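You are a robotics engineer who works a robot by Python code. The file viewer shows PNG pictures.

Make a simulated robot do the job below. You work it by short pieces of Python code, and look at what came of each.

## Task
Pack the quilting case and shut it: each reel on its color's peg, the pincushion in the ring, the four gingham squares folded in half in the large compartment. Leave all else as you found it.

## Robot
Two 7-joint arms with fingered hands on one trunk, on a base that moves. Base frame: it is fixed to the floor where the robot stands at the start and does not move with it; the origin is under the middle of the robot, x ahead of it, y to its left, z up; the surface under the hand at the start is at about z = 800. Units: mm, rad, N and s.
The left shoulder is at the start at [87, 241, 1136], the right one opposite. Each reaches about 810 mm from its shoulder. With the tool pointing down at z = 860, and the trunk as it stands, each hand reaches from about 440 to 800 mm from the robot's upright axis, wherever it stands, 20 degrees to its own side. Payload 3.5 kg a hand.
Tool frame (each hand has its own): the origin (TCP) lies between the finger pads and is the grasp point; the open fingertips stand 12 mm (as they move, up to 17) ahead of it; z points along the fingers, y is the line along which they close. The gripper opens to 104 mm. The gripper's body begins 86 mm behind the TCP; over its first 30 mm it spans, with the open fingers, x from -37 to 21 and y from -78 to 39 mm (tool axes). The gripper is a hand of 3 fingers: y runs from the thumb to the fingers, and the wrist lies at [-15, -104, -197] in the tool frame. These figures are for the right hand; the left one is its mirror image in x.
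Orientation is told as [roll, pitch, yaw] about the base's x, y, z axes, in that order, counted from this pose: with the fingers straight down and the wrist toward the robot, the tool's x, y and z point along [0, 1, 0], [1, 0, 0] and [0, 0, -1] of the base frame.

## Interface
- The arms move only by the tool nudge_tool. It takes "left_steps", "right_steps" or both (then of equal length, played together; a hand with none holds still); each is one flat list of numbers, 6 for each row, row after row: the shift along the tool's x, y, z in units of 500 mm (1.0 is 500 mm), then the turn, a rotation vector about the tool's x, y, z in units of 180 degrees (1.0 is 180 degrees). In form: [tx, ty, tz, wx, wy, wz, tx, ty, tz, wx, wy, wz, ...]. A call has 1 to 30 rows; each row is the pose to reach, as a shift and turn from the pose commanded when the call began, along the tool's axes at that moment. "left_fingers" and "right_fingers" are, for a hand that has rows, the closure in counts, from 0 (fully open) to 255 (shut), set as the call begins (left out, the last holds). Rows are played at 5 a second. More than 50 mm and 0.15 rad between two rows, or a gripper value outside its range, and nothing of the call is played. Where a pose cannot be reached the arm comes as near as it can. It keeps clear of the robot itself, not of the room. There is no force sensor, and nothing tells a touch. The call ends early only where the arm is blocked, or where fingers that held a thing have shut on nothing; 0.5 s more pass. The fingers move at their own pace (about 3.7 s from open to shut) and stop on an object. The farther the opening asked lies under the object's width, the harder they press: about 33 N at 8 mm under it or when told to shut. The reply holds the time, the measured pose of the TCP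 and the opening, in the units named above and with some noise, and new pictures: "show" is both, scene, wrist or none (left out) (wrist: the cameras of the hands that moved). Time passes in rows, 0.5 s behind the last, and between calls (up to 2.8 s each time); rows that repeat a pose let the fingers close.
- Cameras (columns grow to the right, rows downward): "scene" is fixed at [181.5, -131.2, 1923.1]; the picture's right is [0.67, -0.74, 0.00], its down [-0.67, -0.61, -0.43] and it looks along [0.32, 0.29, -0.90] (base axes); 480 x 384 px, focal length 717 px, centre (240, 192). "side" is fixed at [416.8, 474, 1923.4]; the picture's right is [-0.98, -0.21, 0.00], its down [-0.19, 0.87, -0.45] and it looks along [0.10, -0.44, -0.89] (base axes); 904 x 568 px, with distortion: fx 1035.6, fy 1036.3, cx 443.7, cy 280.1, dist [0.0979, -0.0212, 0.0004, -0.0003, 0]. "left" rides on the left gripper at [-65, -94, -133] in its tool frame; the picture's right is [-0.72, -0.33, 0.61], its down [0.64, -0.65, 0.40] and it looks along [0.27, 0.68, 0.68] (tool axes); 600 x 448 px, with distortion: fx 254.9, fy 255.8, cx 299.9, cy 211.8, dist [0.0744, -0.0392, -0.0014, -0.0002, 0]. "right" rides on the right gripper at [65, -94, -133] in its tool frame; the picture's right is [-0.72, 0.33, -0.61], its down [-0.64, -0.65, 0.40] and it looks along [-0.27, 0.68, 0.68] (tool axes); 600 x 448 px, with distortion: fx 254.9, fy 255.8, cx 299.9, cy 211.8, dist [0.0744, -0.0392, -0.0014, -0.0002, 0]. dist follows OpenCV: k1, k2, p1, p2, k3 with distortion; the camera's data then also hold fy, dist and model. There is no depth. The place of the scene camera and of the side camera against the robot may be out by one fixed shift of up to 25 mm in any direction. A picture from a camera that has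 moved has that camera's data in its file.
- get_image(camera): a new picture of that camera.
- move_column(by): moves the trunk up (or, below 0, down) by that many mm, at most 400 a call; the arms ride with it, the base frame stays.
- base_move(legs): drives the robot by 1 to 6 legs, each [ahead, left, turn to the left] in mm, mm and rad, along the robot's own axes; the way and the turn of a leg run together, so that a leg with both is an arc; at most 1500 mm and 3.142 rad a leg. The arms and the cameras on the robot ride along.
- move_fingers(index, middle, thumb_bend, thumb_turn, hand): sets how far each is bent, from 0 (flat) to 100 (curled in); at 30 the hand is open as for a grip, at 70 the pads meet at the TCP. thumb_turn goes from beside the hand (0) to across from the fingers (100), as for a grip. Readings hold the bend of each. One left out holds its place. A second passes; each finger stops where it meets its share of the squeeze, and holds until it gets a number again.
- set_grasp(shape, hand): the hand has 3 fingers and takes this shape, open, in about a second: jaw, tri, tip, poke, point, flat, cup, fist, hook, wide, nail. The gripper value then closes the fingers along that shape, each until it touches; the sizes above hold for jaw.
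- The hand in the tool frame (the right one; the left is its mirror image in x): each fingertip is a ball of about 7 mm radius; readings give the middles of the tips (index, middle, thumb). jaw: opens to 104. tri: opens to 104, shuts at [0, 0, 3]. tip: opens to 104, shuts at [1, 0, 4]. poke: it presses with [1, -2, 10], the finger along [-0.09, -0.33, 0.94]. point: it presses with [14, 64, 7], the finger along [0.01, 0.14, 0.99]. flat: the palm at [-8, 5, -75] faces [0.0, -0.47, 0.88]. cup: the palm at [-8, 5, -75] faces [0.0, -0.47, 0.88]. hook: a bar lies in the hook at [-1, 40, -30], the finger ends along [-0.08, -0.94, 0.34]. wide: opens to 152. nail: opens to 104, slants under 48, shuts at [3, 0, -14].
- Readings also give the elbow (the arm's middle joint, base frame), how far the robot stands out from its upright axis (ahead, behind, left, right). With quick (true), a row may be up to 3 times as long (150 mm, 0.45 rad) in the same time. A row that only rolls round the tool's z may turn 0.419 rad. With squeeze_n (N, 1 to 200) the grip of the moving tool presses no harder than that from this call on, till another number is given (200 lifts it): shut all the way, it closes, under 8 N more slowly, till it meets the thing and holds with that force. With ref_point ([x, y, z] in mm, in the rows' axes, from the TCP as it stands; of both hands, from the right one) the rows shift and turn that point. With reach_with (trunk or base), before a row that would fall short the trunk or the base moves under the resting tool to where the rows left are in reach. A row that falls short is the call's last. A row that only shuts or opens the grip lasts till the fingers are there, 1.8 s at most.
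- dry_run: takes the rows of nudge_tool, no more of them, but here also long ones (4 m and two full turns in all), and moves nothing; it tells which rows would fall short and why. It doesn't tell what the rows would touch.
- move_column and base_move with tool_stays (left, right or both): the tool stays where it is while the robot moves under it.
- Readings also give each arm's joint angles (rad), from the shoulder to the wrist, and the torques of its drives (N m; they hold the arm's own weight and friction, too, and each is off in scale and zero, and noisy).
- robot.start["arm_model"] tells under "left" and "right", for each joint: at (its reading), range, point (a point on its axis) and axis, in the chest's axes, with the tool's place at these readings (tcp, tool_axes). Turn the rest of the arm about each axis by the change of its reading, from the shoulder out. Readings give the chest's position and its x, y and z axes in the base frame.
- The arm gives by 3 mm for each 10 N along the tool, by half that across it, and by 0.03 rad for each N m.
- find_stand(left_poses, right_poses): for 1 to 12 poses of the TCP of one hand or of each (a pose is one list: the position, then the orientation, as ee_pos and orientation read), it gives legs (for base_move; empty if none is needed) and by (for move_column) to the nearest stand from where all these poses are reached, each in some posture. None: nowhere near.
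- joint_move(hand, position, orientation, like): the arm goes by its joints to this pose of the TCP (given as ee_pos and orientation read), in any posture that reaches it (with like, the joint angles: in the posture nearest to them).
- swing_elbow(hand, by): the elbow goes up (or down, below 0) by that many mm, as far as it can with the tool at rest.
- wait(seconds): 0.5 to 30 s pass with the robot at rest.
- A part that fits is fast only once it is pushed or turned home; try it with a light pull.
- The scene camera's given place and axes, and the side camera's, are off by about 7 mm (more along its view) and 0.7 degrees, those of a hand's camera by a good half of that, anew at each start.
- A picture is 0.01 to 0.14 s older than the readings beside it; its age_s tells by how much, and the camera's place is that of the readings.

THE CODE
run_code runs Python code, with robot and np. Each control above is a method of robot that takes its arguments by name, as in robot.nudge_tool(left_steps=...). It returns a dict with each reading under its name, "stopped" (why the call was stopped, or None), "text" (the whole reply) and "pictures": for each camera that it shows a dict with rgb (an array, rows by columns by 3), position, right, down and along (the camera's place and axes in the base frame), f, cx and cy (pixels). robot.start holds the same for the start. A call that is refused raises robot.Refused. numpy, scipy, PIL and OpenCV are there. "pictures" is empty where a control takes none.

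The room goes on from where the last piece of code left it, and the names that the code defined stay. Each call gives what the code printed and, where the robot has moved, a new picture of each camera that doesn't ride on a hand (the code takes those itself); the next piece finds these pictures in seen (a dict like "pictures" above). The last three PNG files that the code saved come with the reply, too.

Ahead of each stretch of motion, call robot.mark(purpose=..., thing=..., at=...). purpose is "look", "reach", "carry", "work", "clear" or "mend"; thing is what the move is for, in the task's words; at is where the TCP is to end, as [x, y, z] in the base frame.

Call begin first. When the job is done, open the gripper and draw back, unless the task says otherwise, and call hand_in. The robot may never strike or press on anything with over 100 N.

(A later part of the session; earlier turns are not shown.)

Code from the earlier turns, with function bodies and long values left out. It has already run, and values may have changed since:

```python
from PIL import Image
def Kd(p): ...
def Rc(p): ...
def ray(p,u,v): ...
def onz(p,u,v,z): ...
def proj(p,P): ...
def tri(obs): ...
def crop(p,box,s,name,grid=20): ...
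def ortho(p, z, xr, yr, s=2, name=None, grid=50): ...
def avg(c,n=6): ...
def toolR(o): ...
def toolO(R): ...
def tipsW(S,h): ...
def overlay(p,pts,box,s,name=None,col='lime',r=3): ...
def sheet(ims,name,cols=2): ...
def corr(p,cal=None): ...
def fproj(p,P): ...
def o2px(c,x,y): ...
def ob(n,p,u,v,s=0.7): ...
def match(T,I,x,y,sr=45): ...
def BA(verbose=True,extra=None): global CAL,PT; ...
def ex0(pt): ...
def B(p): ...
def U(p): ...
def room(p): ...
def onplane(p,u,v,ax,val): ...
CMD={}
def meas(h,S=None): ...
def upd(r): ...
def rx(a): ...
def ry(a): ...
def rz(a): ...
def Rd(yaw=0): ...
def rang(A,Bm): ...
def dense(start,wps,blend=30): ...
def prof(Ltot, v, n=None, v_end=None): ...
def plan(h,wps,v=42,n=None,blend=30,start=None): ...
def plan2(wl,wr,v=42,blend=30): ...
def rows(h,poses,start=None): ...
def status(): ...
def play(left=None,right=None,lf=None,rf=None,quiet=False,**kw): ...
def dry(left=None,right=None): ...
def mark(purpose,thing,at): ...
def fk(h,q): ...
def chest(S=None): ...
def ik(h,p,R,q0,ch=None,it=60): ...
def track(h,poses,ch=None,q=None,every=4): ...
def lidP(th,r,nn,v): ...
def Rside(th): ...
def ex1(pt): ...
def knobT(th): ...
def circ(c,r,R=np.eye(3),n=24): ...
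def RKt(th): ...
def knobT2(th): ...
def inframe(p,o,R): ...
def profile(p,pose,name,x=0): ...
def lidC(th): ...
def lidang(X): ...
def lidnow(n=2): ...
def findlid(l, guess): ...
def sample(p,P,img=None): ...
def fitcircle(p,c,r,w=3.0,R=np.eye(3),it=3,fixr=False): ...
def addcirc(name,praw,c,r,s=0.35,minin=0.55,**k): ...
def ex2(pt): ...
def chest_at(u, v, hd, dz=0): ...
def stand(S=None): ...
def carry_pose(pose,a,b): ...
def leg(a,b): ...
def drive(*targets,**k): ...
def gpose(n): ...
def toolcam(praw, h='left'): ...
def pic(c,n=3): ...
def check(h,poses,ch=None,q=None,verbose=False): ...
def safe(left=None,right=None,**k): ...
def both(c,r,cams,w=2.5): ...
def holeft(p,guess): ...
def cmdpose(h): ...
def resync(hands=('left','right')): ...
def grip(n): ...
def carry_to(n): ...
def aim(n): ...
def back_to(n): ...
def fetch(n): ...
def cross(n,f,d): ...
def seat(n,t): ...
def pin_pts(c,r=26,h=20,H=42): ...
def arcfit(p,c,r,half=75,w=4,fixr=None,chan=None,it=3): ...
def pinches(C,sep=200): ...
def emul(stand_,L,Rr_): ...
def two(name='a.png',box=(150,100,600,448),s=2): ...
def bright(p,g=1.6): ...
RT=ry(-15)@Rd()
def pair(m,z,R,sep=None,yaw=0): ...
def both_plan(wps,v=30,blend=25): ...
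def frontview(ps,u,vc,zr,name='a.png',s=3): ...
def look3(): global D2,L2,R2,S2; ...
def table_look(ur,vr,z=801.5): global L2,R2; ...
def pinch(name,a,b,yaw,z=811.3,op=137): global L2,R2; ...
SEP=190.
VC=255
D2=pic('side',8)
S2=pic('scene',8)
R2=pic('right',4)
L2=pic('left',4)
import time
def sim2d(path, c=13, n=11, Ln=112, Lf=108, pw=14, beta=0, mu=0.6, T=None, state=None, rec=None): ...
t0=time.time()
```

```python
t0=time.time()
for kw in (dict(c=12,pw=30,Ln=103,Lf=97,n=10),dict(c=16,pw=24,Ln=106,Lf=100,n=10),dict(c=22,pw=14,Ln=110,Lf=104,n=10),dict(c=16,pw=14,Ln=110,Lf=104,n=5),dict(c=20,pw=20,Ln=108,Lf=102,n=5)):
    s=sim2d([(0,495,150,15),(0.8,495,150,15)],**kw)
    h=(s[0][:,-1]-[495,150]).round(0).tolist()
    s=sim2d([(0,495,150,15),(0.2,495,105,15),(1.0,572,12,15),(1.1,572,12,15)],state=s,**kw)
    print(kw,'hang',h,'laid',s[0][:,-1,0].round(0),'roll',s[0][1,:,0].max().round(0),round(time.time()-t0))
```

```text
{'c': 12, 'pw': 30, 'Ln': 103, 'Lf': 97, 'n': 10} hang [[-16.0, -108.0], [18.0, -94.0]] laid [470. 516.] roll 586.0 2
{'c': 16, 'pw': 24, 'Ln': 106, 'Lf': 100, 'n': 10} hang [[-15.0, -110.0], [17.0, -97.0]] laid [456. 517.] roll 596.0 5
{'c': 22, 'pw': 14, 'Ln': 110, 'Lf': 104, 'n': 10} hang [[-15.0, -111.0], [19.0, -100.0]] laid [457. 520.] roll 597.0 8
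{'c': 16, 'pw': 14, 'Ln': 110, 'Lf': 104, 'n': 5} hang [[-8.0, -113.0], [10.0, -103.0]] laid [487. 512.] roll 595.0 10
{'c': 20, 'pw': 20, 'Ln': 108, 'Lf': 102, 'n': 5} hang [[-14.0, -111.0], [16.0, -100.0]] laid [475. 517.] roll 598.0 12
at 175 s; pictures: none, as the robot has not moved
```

```python
t0=time.time()
opts={
'drag':[(0,572,12,15),(0.8,622,12,15),(0.9,622,12,15)],
'raise30 t0':[(0,572,12,15),(0.5,585,42,0),(1.0,612,42,0),(1.1,612,42,0)],
'raise50 t-20':[(0,572,12,15),(0.6,575,62,-20),(1.1,600,62,-20),(1.2,600,62,-20)],
'raise25 t-25':[(0,572,12,15),(0.6,585,37,-25),(1.1,608,37,-25),(1.2,608,37,-25)],
'raise75 t-25':[(0,572,12,15),(0.7,560,87,-25),(1.1,575,87,-25),(1.2,575,87,-25)],
'back':[(0,572,12,15),(0.7,560,125,15),(1.1,645,125,20),(1.3,645,102,20),(2.2,520,14,20),(2.3,520,14,20)],
}
for kw in (dict(c=16,pw=24,Ln=106,Lf=100,n=10),dict(c=14,pw=34,Ln=102,Lf=96,n=10)):
    s=sim2d([(0,495,150,15),(0.8,495,150,15)],**kw)
    s=sim2d([(0,495,150,15),(0.2,495,105,15),(1.0,572,12,15),(1.1,572,12,15)],state=s,**kw)
    print(kw,s[0][:,-1,0].round(0),s[0][1,:,0].max().round(0))
    for k,p in opts.items():
        r=sim2d(p,state=s,**kw);e=r[0][:,-1]
        print('  ',k,e.round(0).tolist(),'mismatch',round(e[1,0]-e[0,0]),round(time.time()-t0))
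```

```text
{'c': 16, 'pw': 24, 'Ln': 106, 'Lf': 100, 'n': 10} [456. 517.] 596.0
   drag [[506.0, -0.0], [541.0, -0.0]] mismatch 35 6
   raise30 t0 [[511.0, -0.0], [551.0, -0.0]] mismatch 40 8
   raise50 t-20 [[521.0, -0.0], [552.0, -0.0]] mismatch 31 10
   raise25 t-25 [[508.0, -0.0], [537.0, -1.0]] mismatch 29 12
   raise75 t-25 [[523.0, -0.0], [550.0, -0.0]] mismatch 28 14
   back [[610.0, -0.0], [627.0, -0.0]] mismatch 17 17
{'c': 14, 'pw': 34, 'Ln': 102, 'Lf': 96, 'n': 10} [455. 516.] 596.0
   drag [[505.0, -0.0], [550.0, -0.0]] mismatch 45 24
   raise30 t0 [[512.0, -0.0], [561.0, -0.0]] mismatch 49 26
   raise50 t-20 [[525.0, -0.0], [559.0, -0.0]] mismatch 34 28
   raise25 t-25 [[510.0, -0.0], [543.0, -0.0]] mismatch 34 31
   raise75 t-25 [[529.0, -0.0], [558.0, -0.0]] mismatch 29 33
   back [[604.0, -0.0], [624.0, -0.0]] mismatch 20 38
at 175 s; pictures: none, as the robot has not moved
```

```python
R20=ry(-20)@Rd()
print(CMD['left'][0],CMD['right'][0],VC,SEP)
mark('mend','yellow gingham square',[640,350,940])
pl,pr=both_plan([pair([580,255],905,RT),pair([605,255],942,R20),pair([640,255],940,R20)],v=28,blend=30)
safe(pl,pr,lf=255,rf=255)
look3()
```

```text
[572. 350. 829.] [572. 160. 829.] 255 190.0
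left tcp [640.1 350.9 939.9] err [ 0.1  0.9 -0.1] 0.2 open 0.0 elbow [ 344.  613. 1093.] q [1.607, 0.501, -1.51, 1.688, 0.48, -1.255, 1.353]
right tcp [640.2 160.7 940. ] err [ 0.2  0.7 -0. ] 0.5 open 0.0 elbow [ 346. -101. 1111.] q [1.682, 0.478, -1.607, 1.669, 0.522, -1.22, 1.414]
at 178 s; pictures: scene, side, a.png, t.png
```

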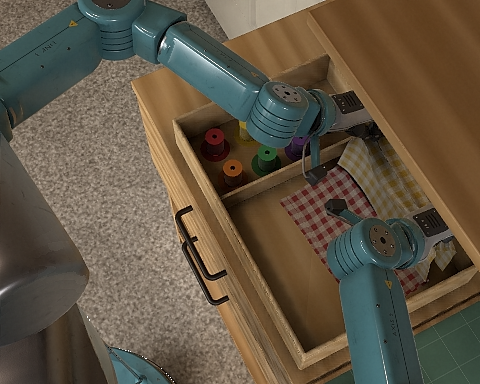

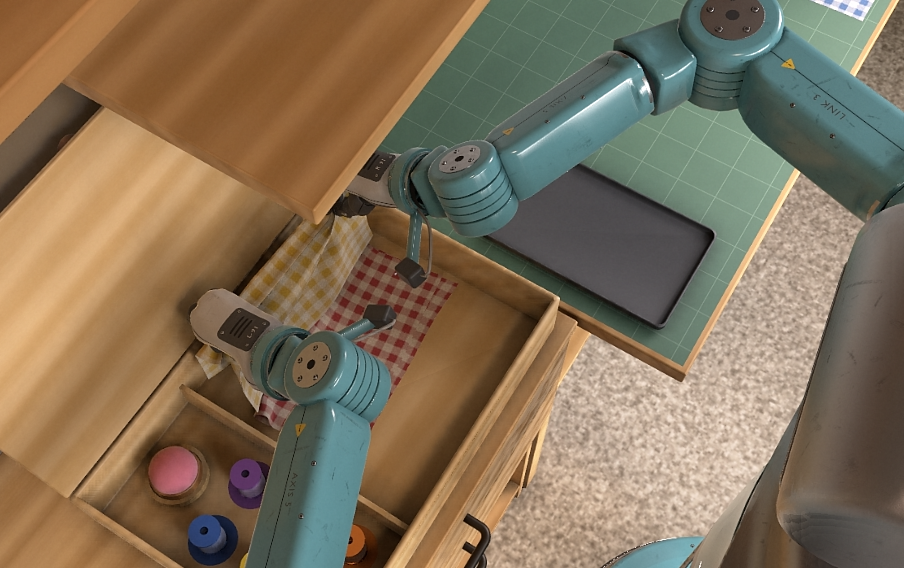

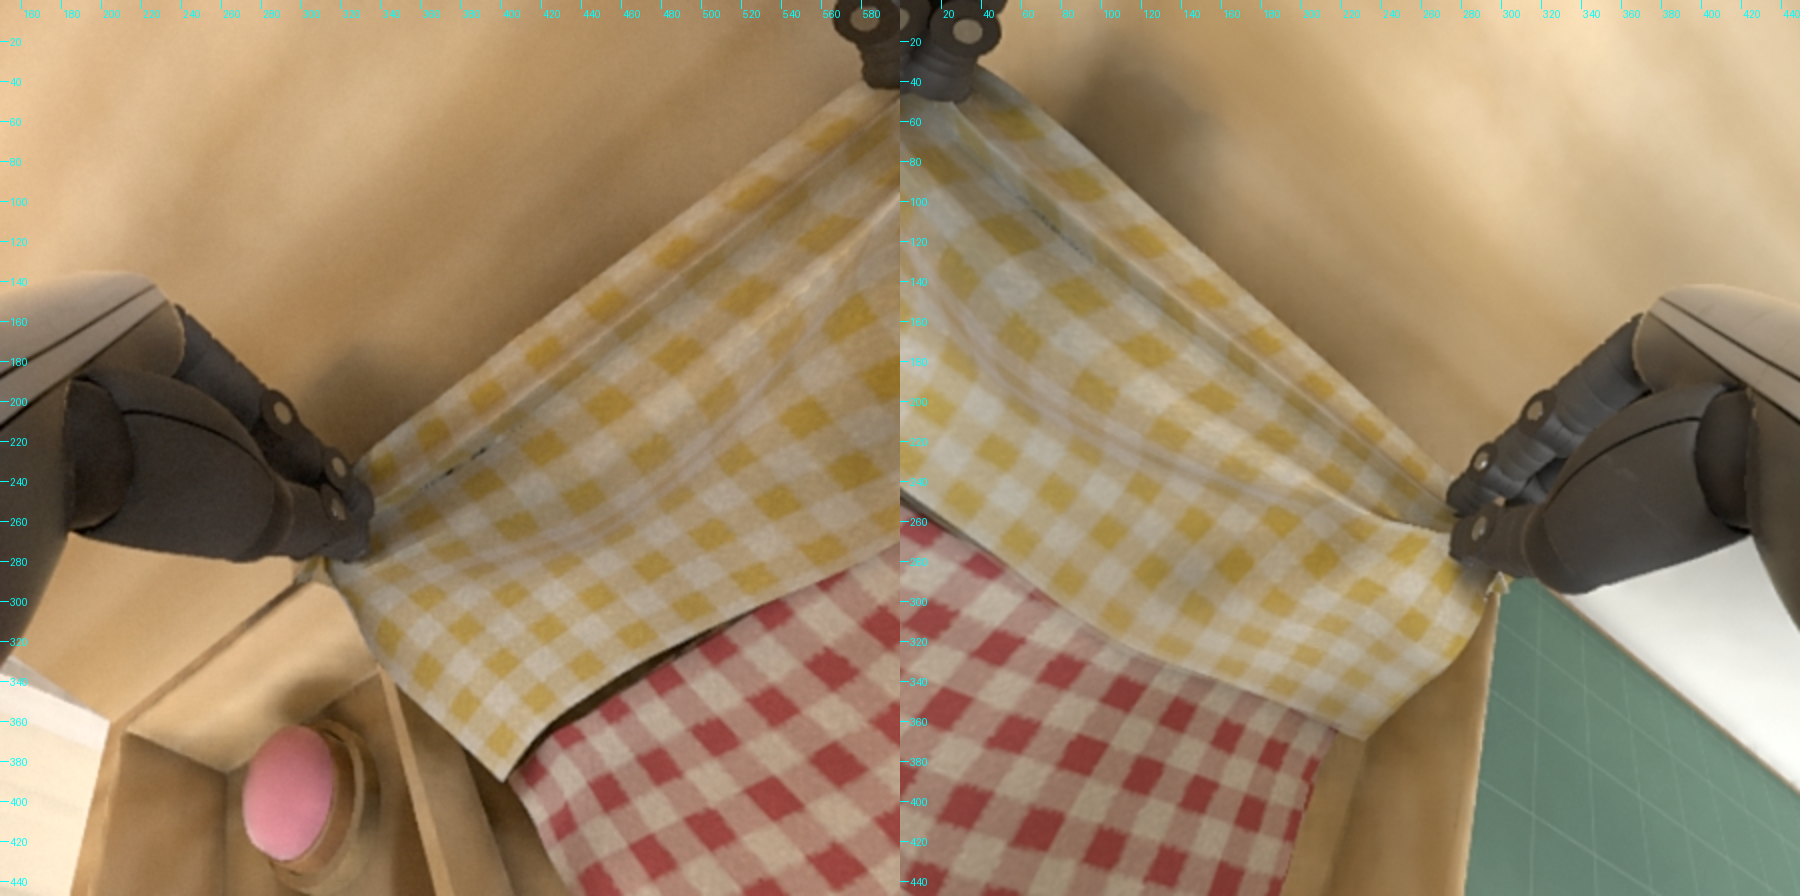

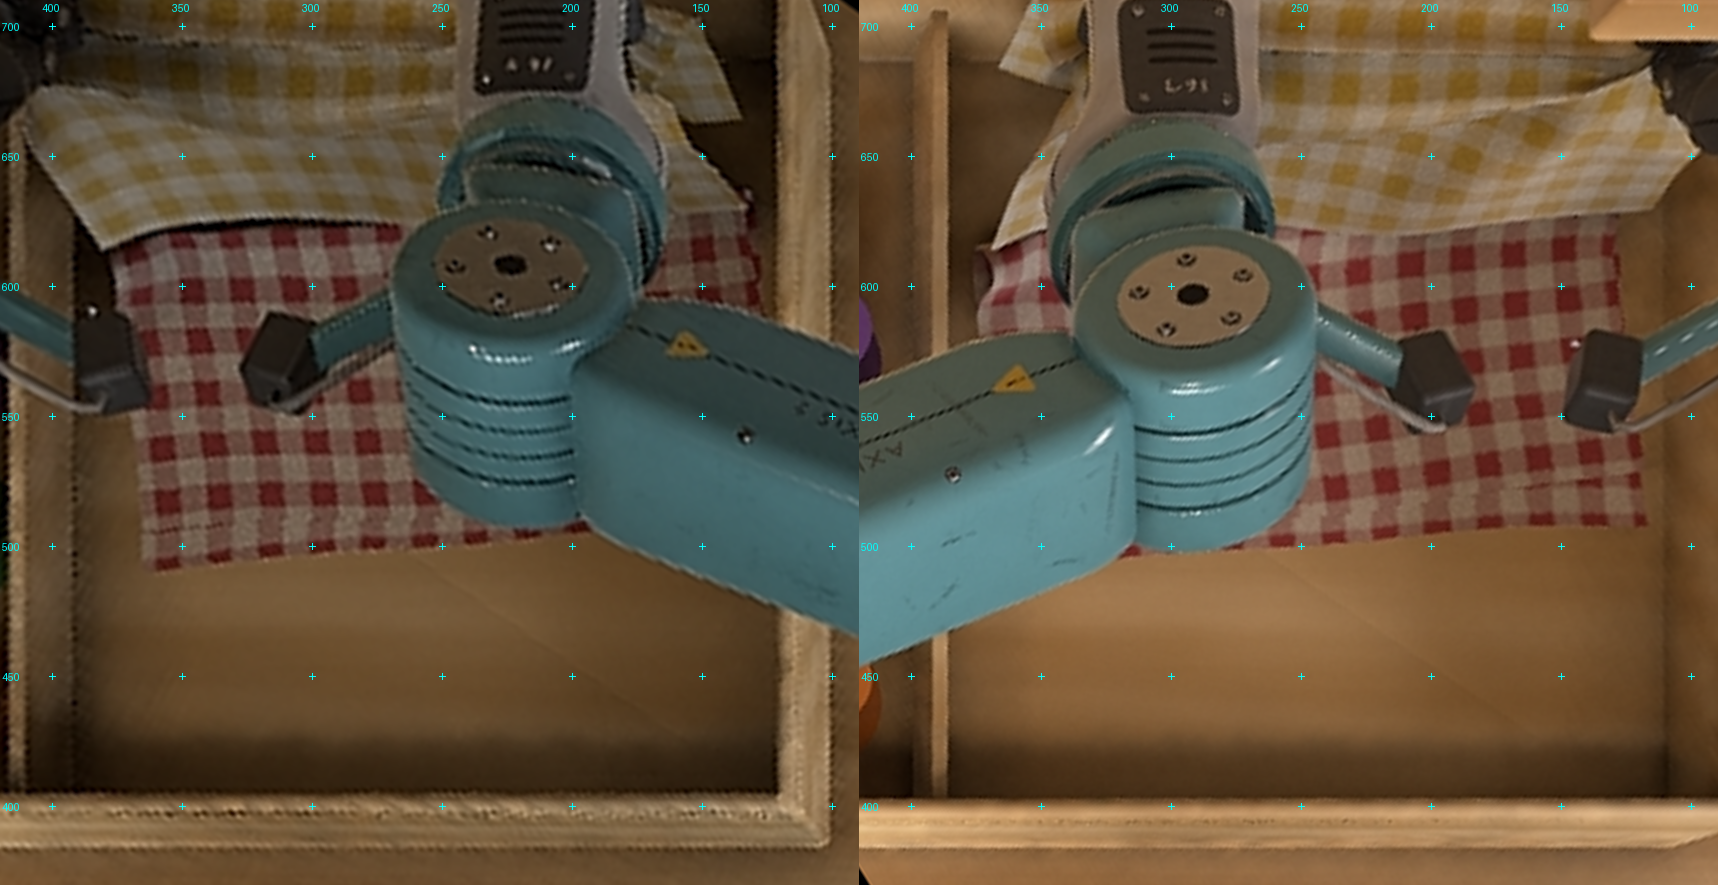

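```python
R22=ry(-22)@Rd()
mark('mend','yellow gingham square',[527,350,835])
pl,pr=both_plan([pair([612,255],921,R20),pair([548,255],858,R22),pair([527,255],835,R22)],v=18,blend=20)
safe(pl,pr,lf=255,rf=255)
look3()
```

```text
left tcp [527.5 350.6 834.6] err [ 0.5  0.6 -0.4] 0.3 open 0.0 elbow [ 314.  638. 1029.] q [1.365, 0.588, -1.681, 2.042, 0.089, -1.447, 1.653]
right tcp [527.  160.  834.4] err [-0.   0.  -0.6] 0.2 open 0.0 elbow [ 322. -124. 1048.] q [1.459, 0.559, -1.789, 2.032, 0.126, -1.44, 1.735]
at 181 s; pictures: scene, side, a.png, t.png
```

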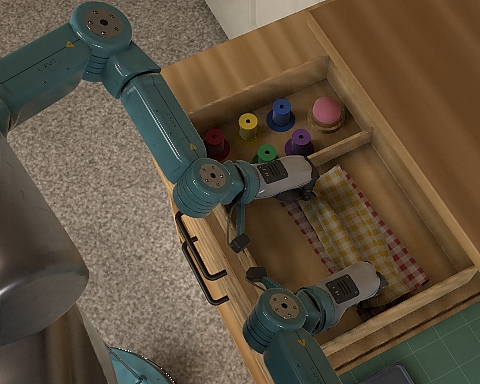

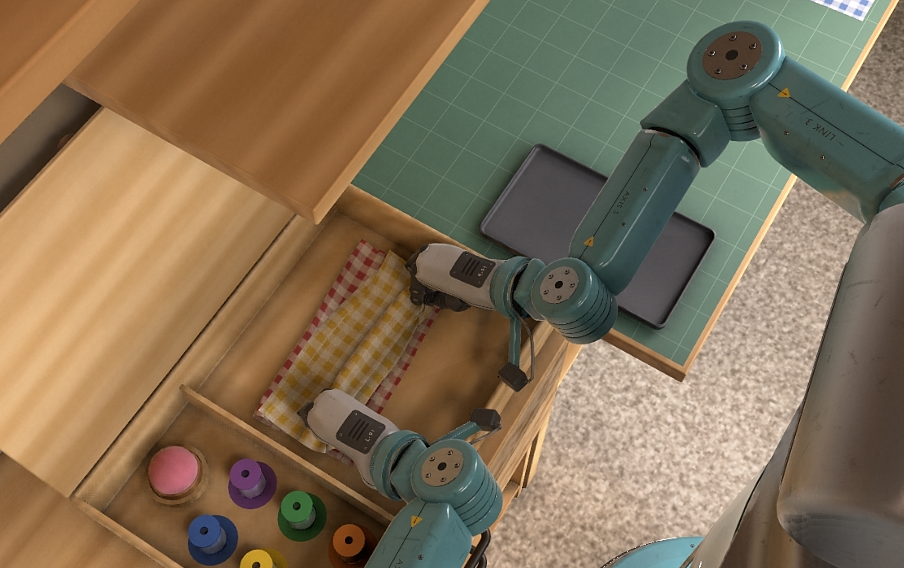

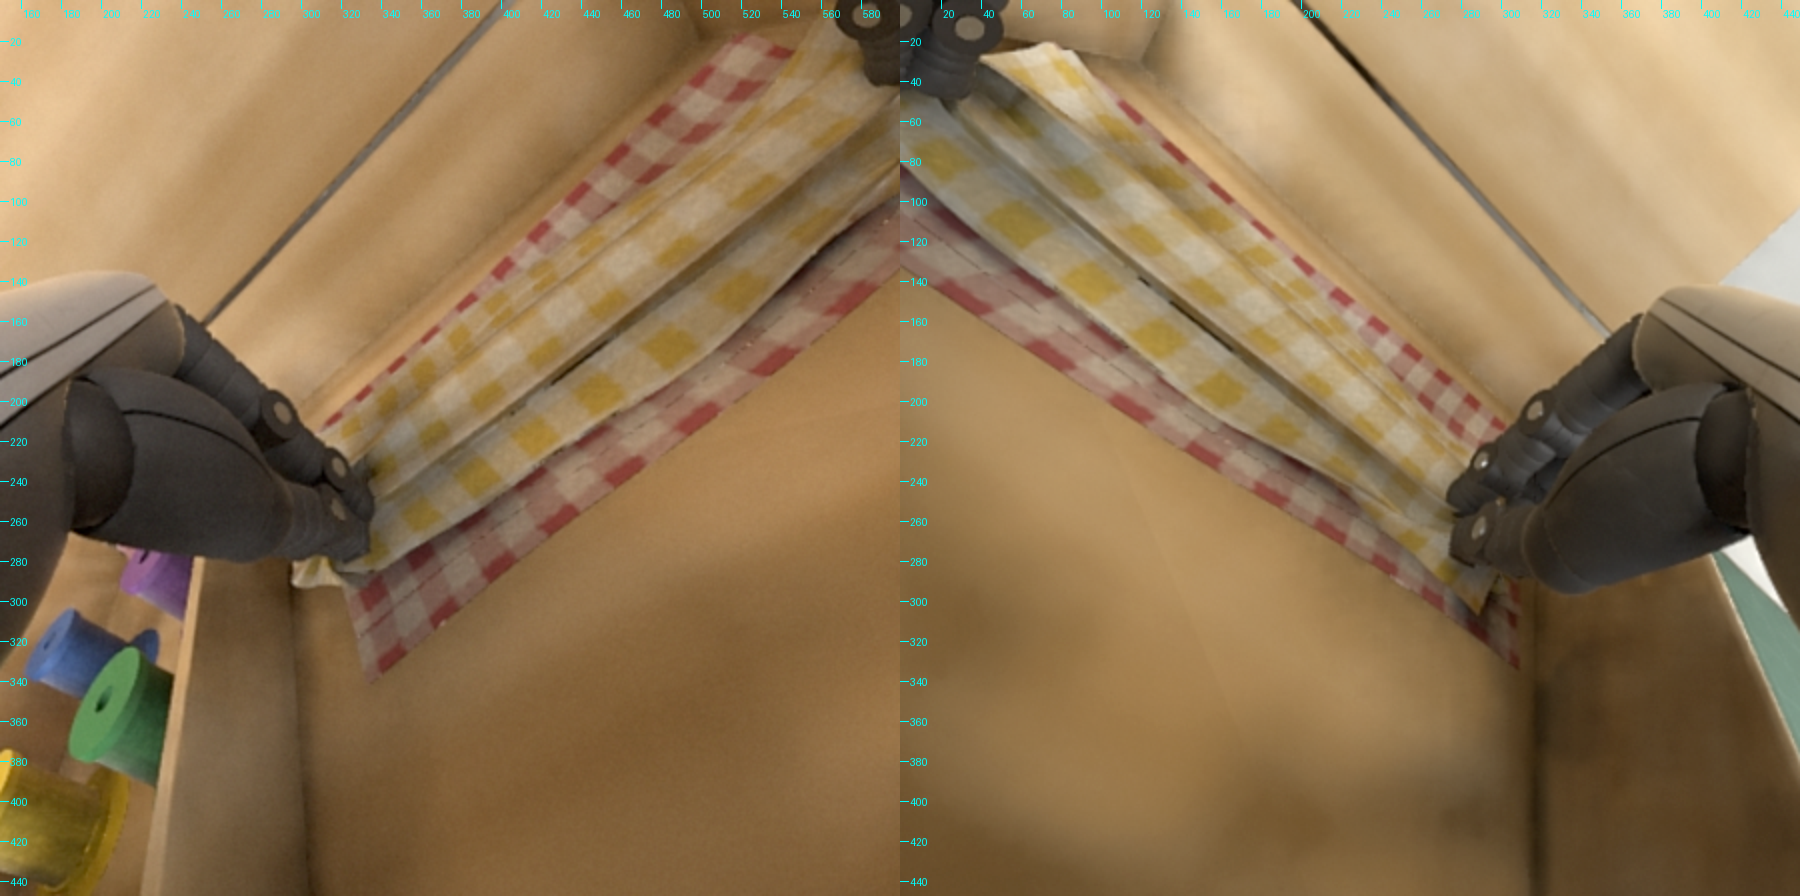

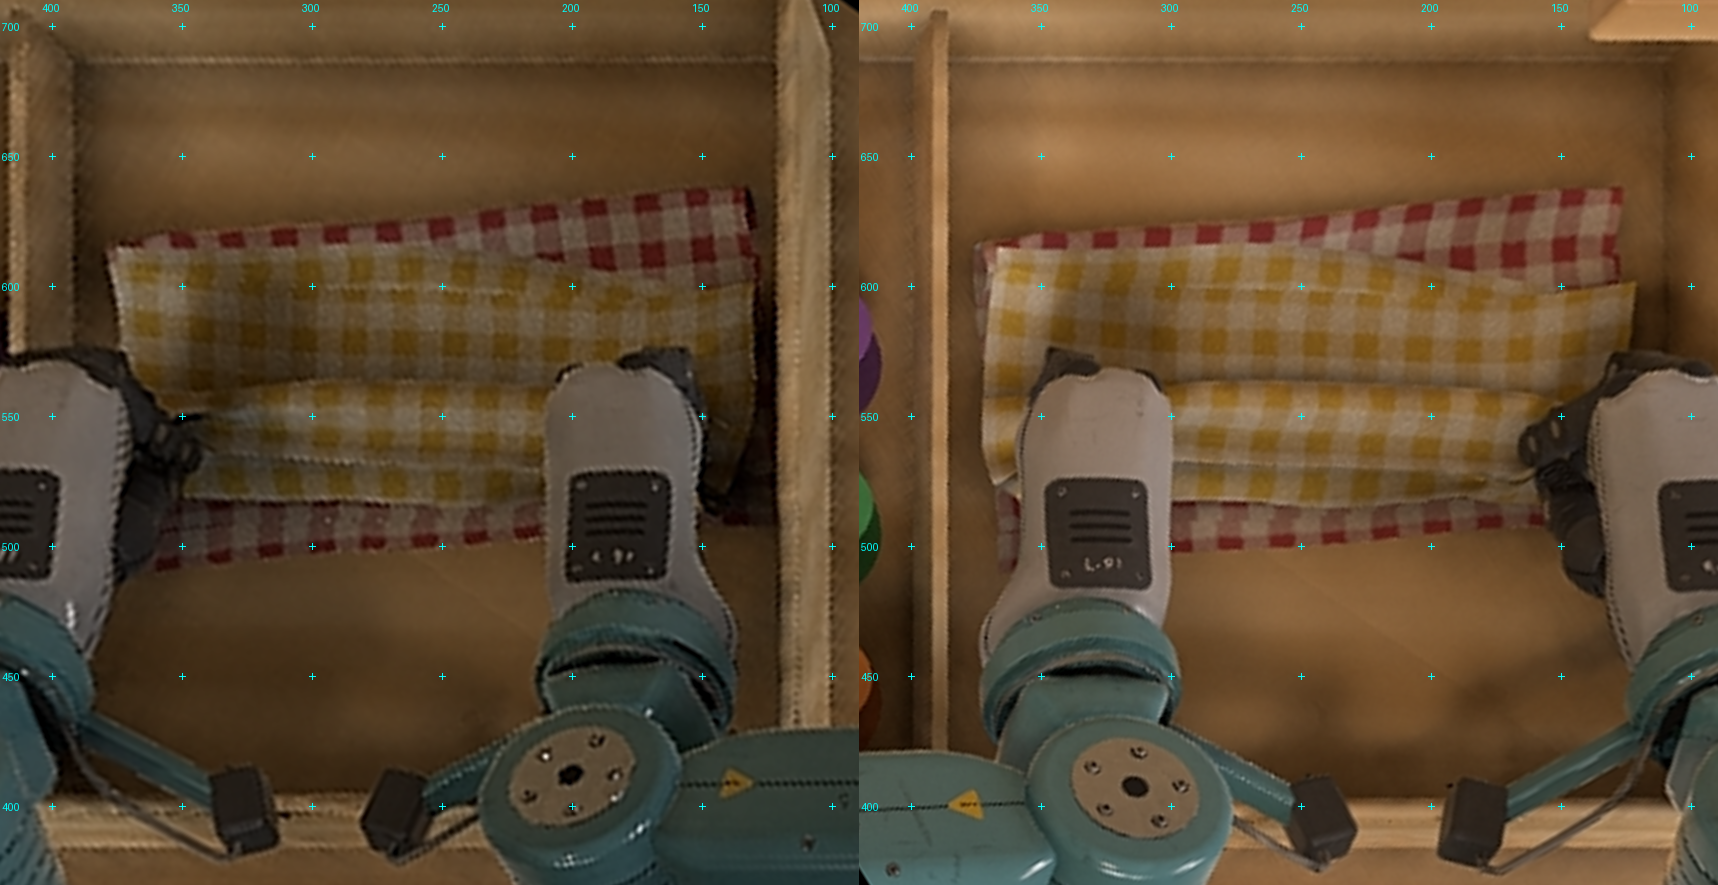

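```python
D2=pic('side',6);S2=pic('scene',6)
o=[]
for p in (S2,D2):
    ortho(bright(room(p),1.6),815,(490,650),(100,400),5.5,'t.png'); o.append(Image.open('t.png').copy())
sheet(o,'t.png',1)
sheet([overlay(bright(room(L2),1.2),[],(270,180,400,320),6),overlay(bright(room(L2),1.2),[],(470,0,600,140),6),overlay(bright(room(R2),1.2),[],(0,0,130,140),6),overlay(bright(room(R2),1.2),[],(200,180,330,320),6)],'a.png',2)
```

```text
at 181 s; pictures: t.png, a.png
```

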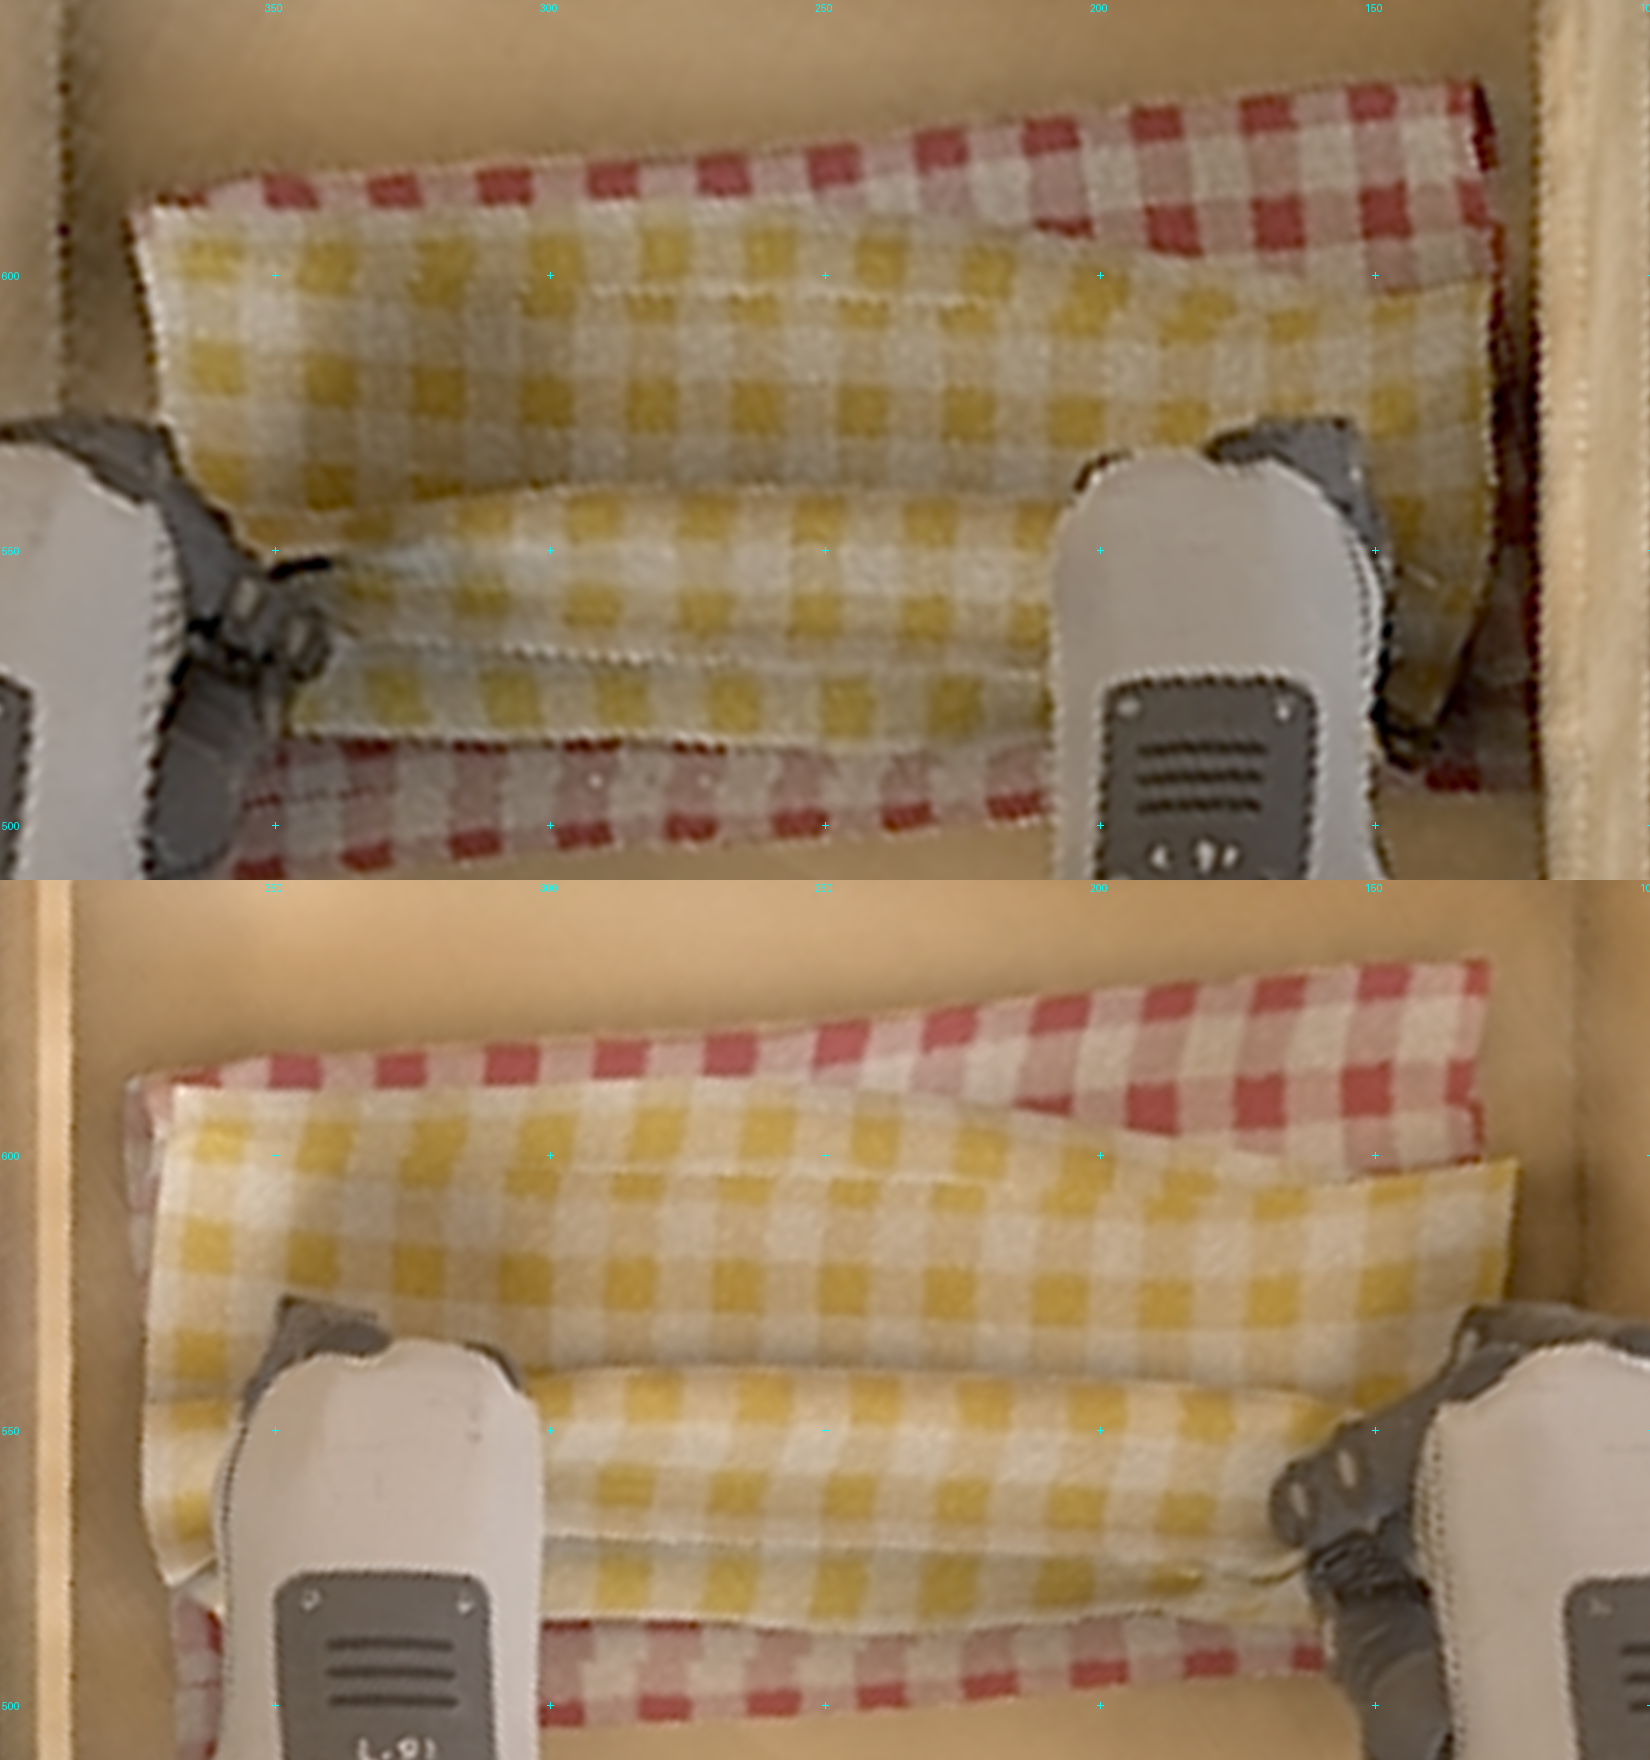

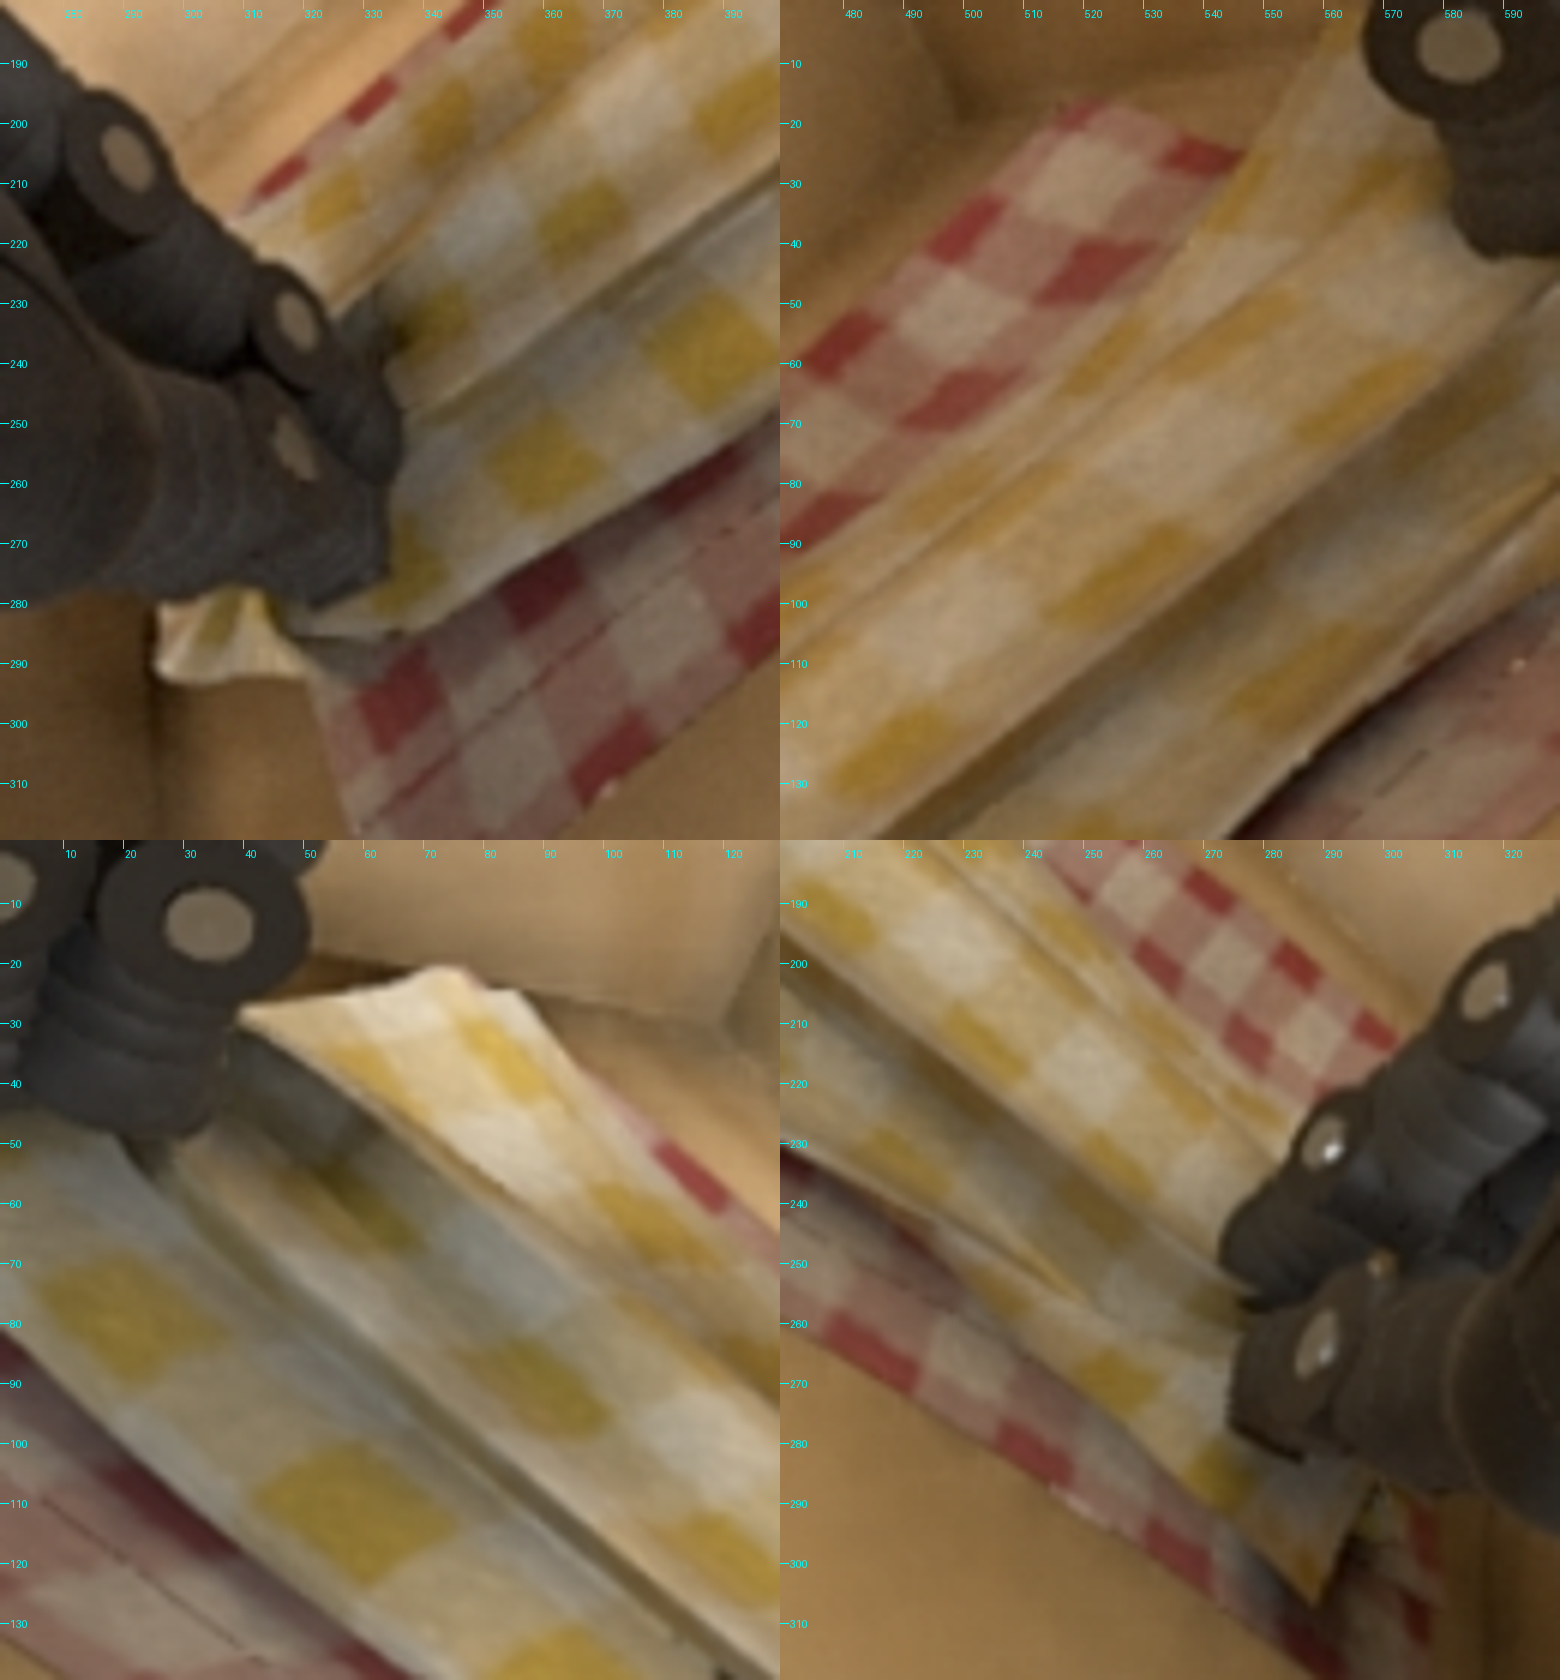

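```python
mark('clear','yellow gingham square',[490,350,950])
play([CMD['left']],[CMD['right']],lf=170,rf=170,quiet=True)
pl,pr=both_plan([pair([522,255],872,R22),pair([490,255],950,RT)],v=24,blend=25)
safe(pl,pr)
look3()
```

```text
left tcp [490.3 351.2 950. ] err [ 0.3  1.2 -0. ] 0.3 open 35.3 elbow [ 327.  646. 1093.] q [1.588, 0.62, -1.477, 2.264, 0.541, -1.672, 1.543]
right tcp [489.9 160.5 949.7] err [-0.1  0.5 -0.3] 0.1 open 33.8 elbow [ 329. -134. 1112.] q [1.672, 0.6, -1.562, 2.25, 0.581, -1.637, 1.604]
at 184 s; pictures: scene, side, a.png, t.png
```

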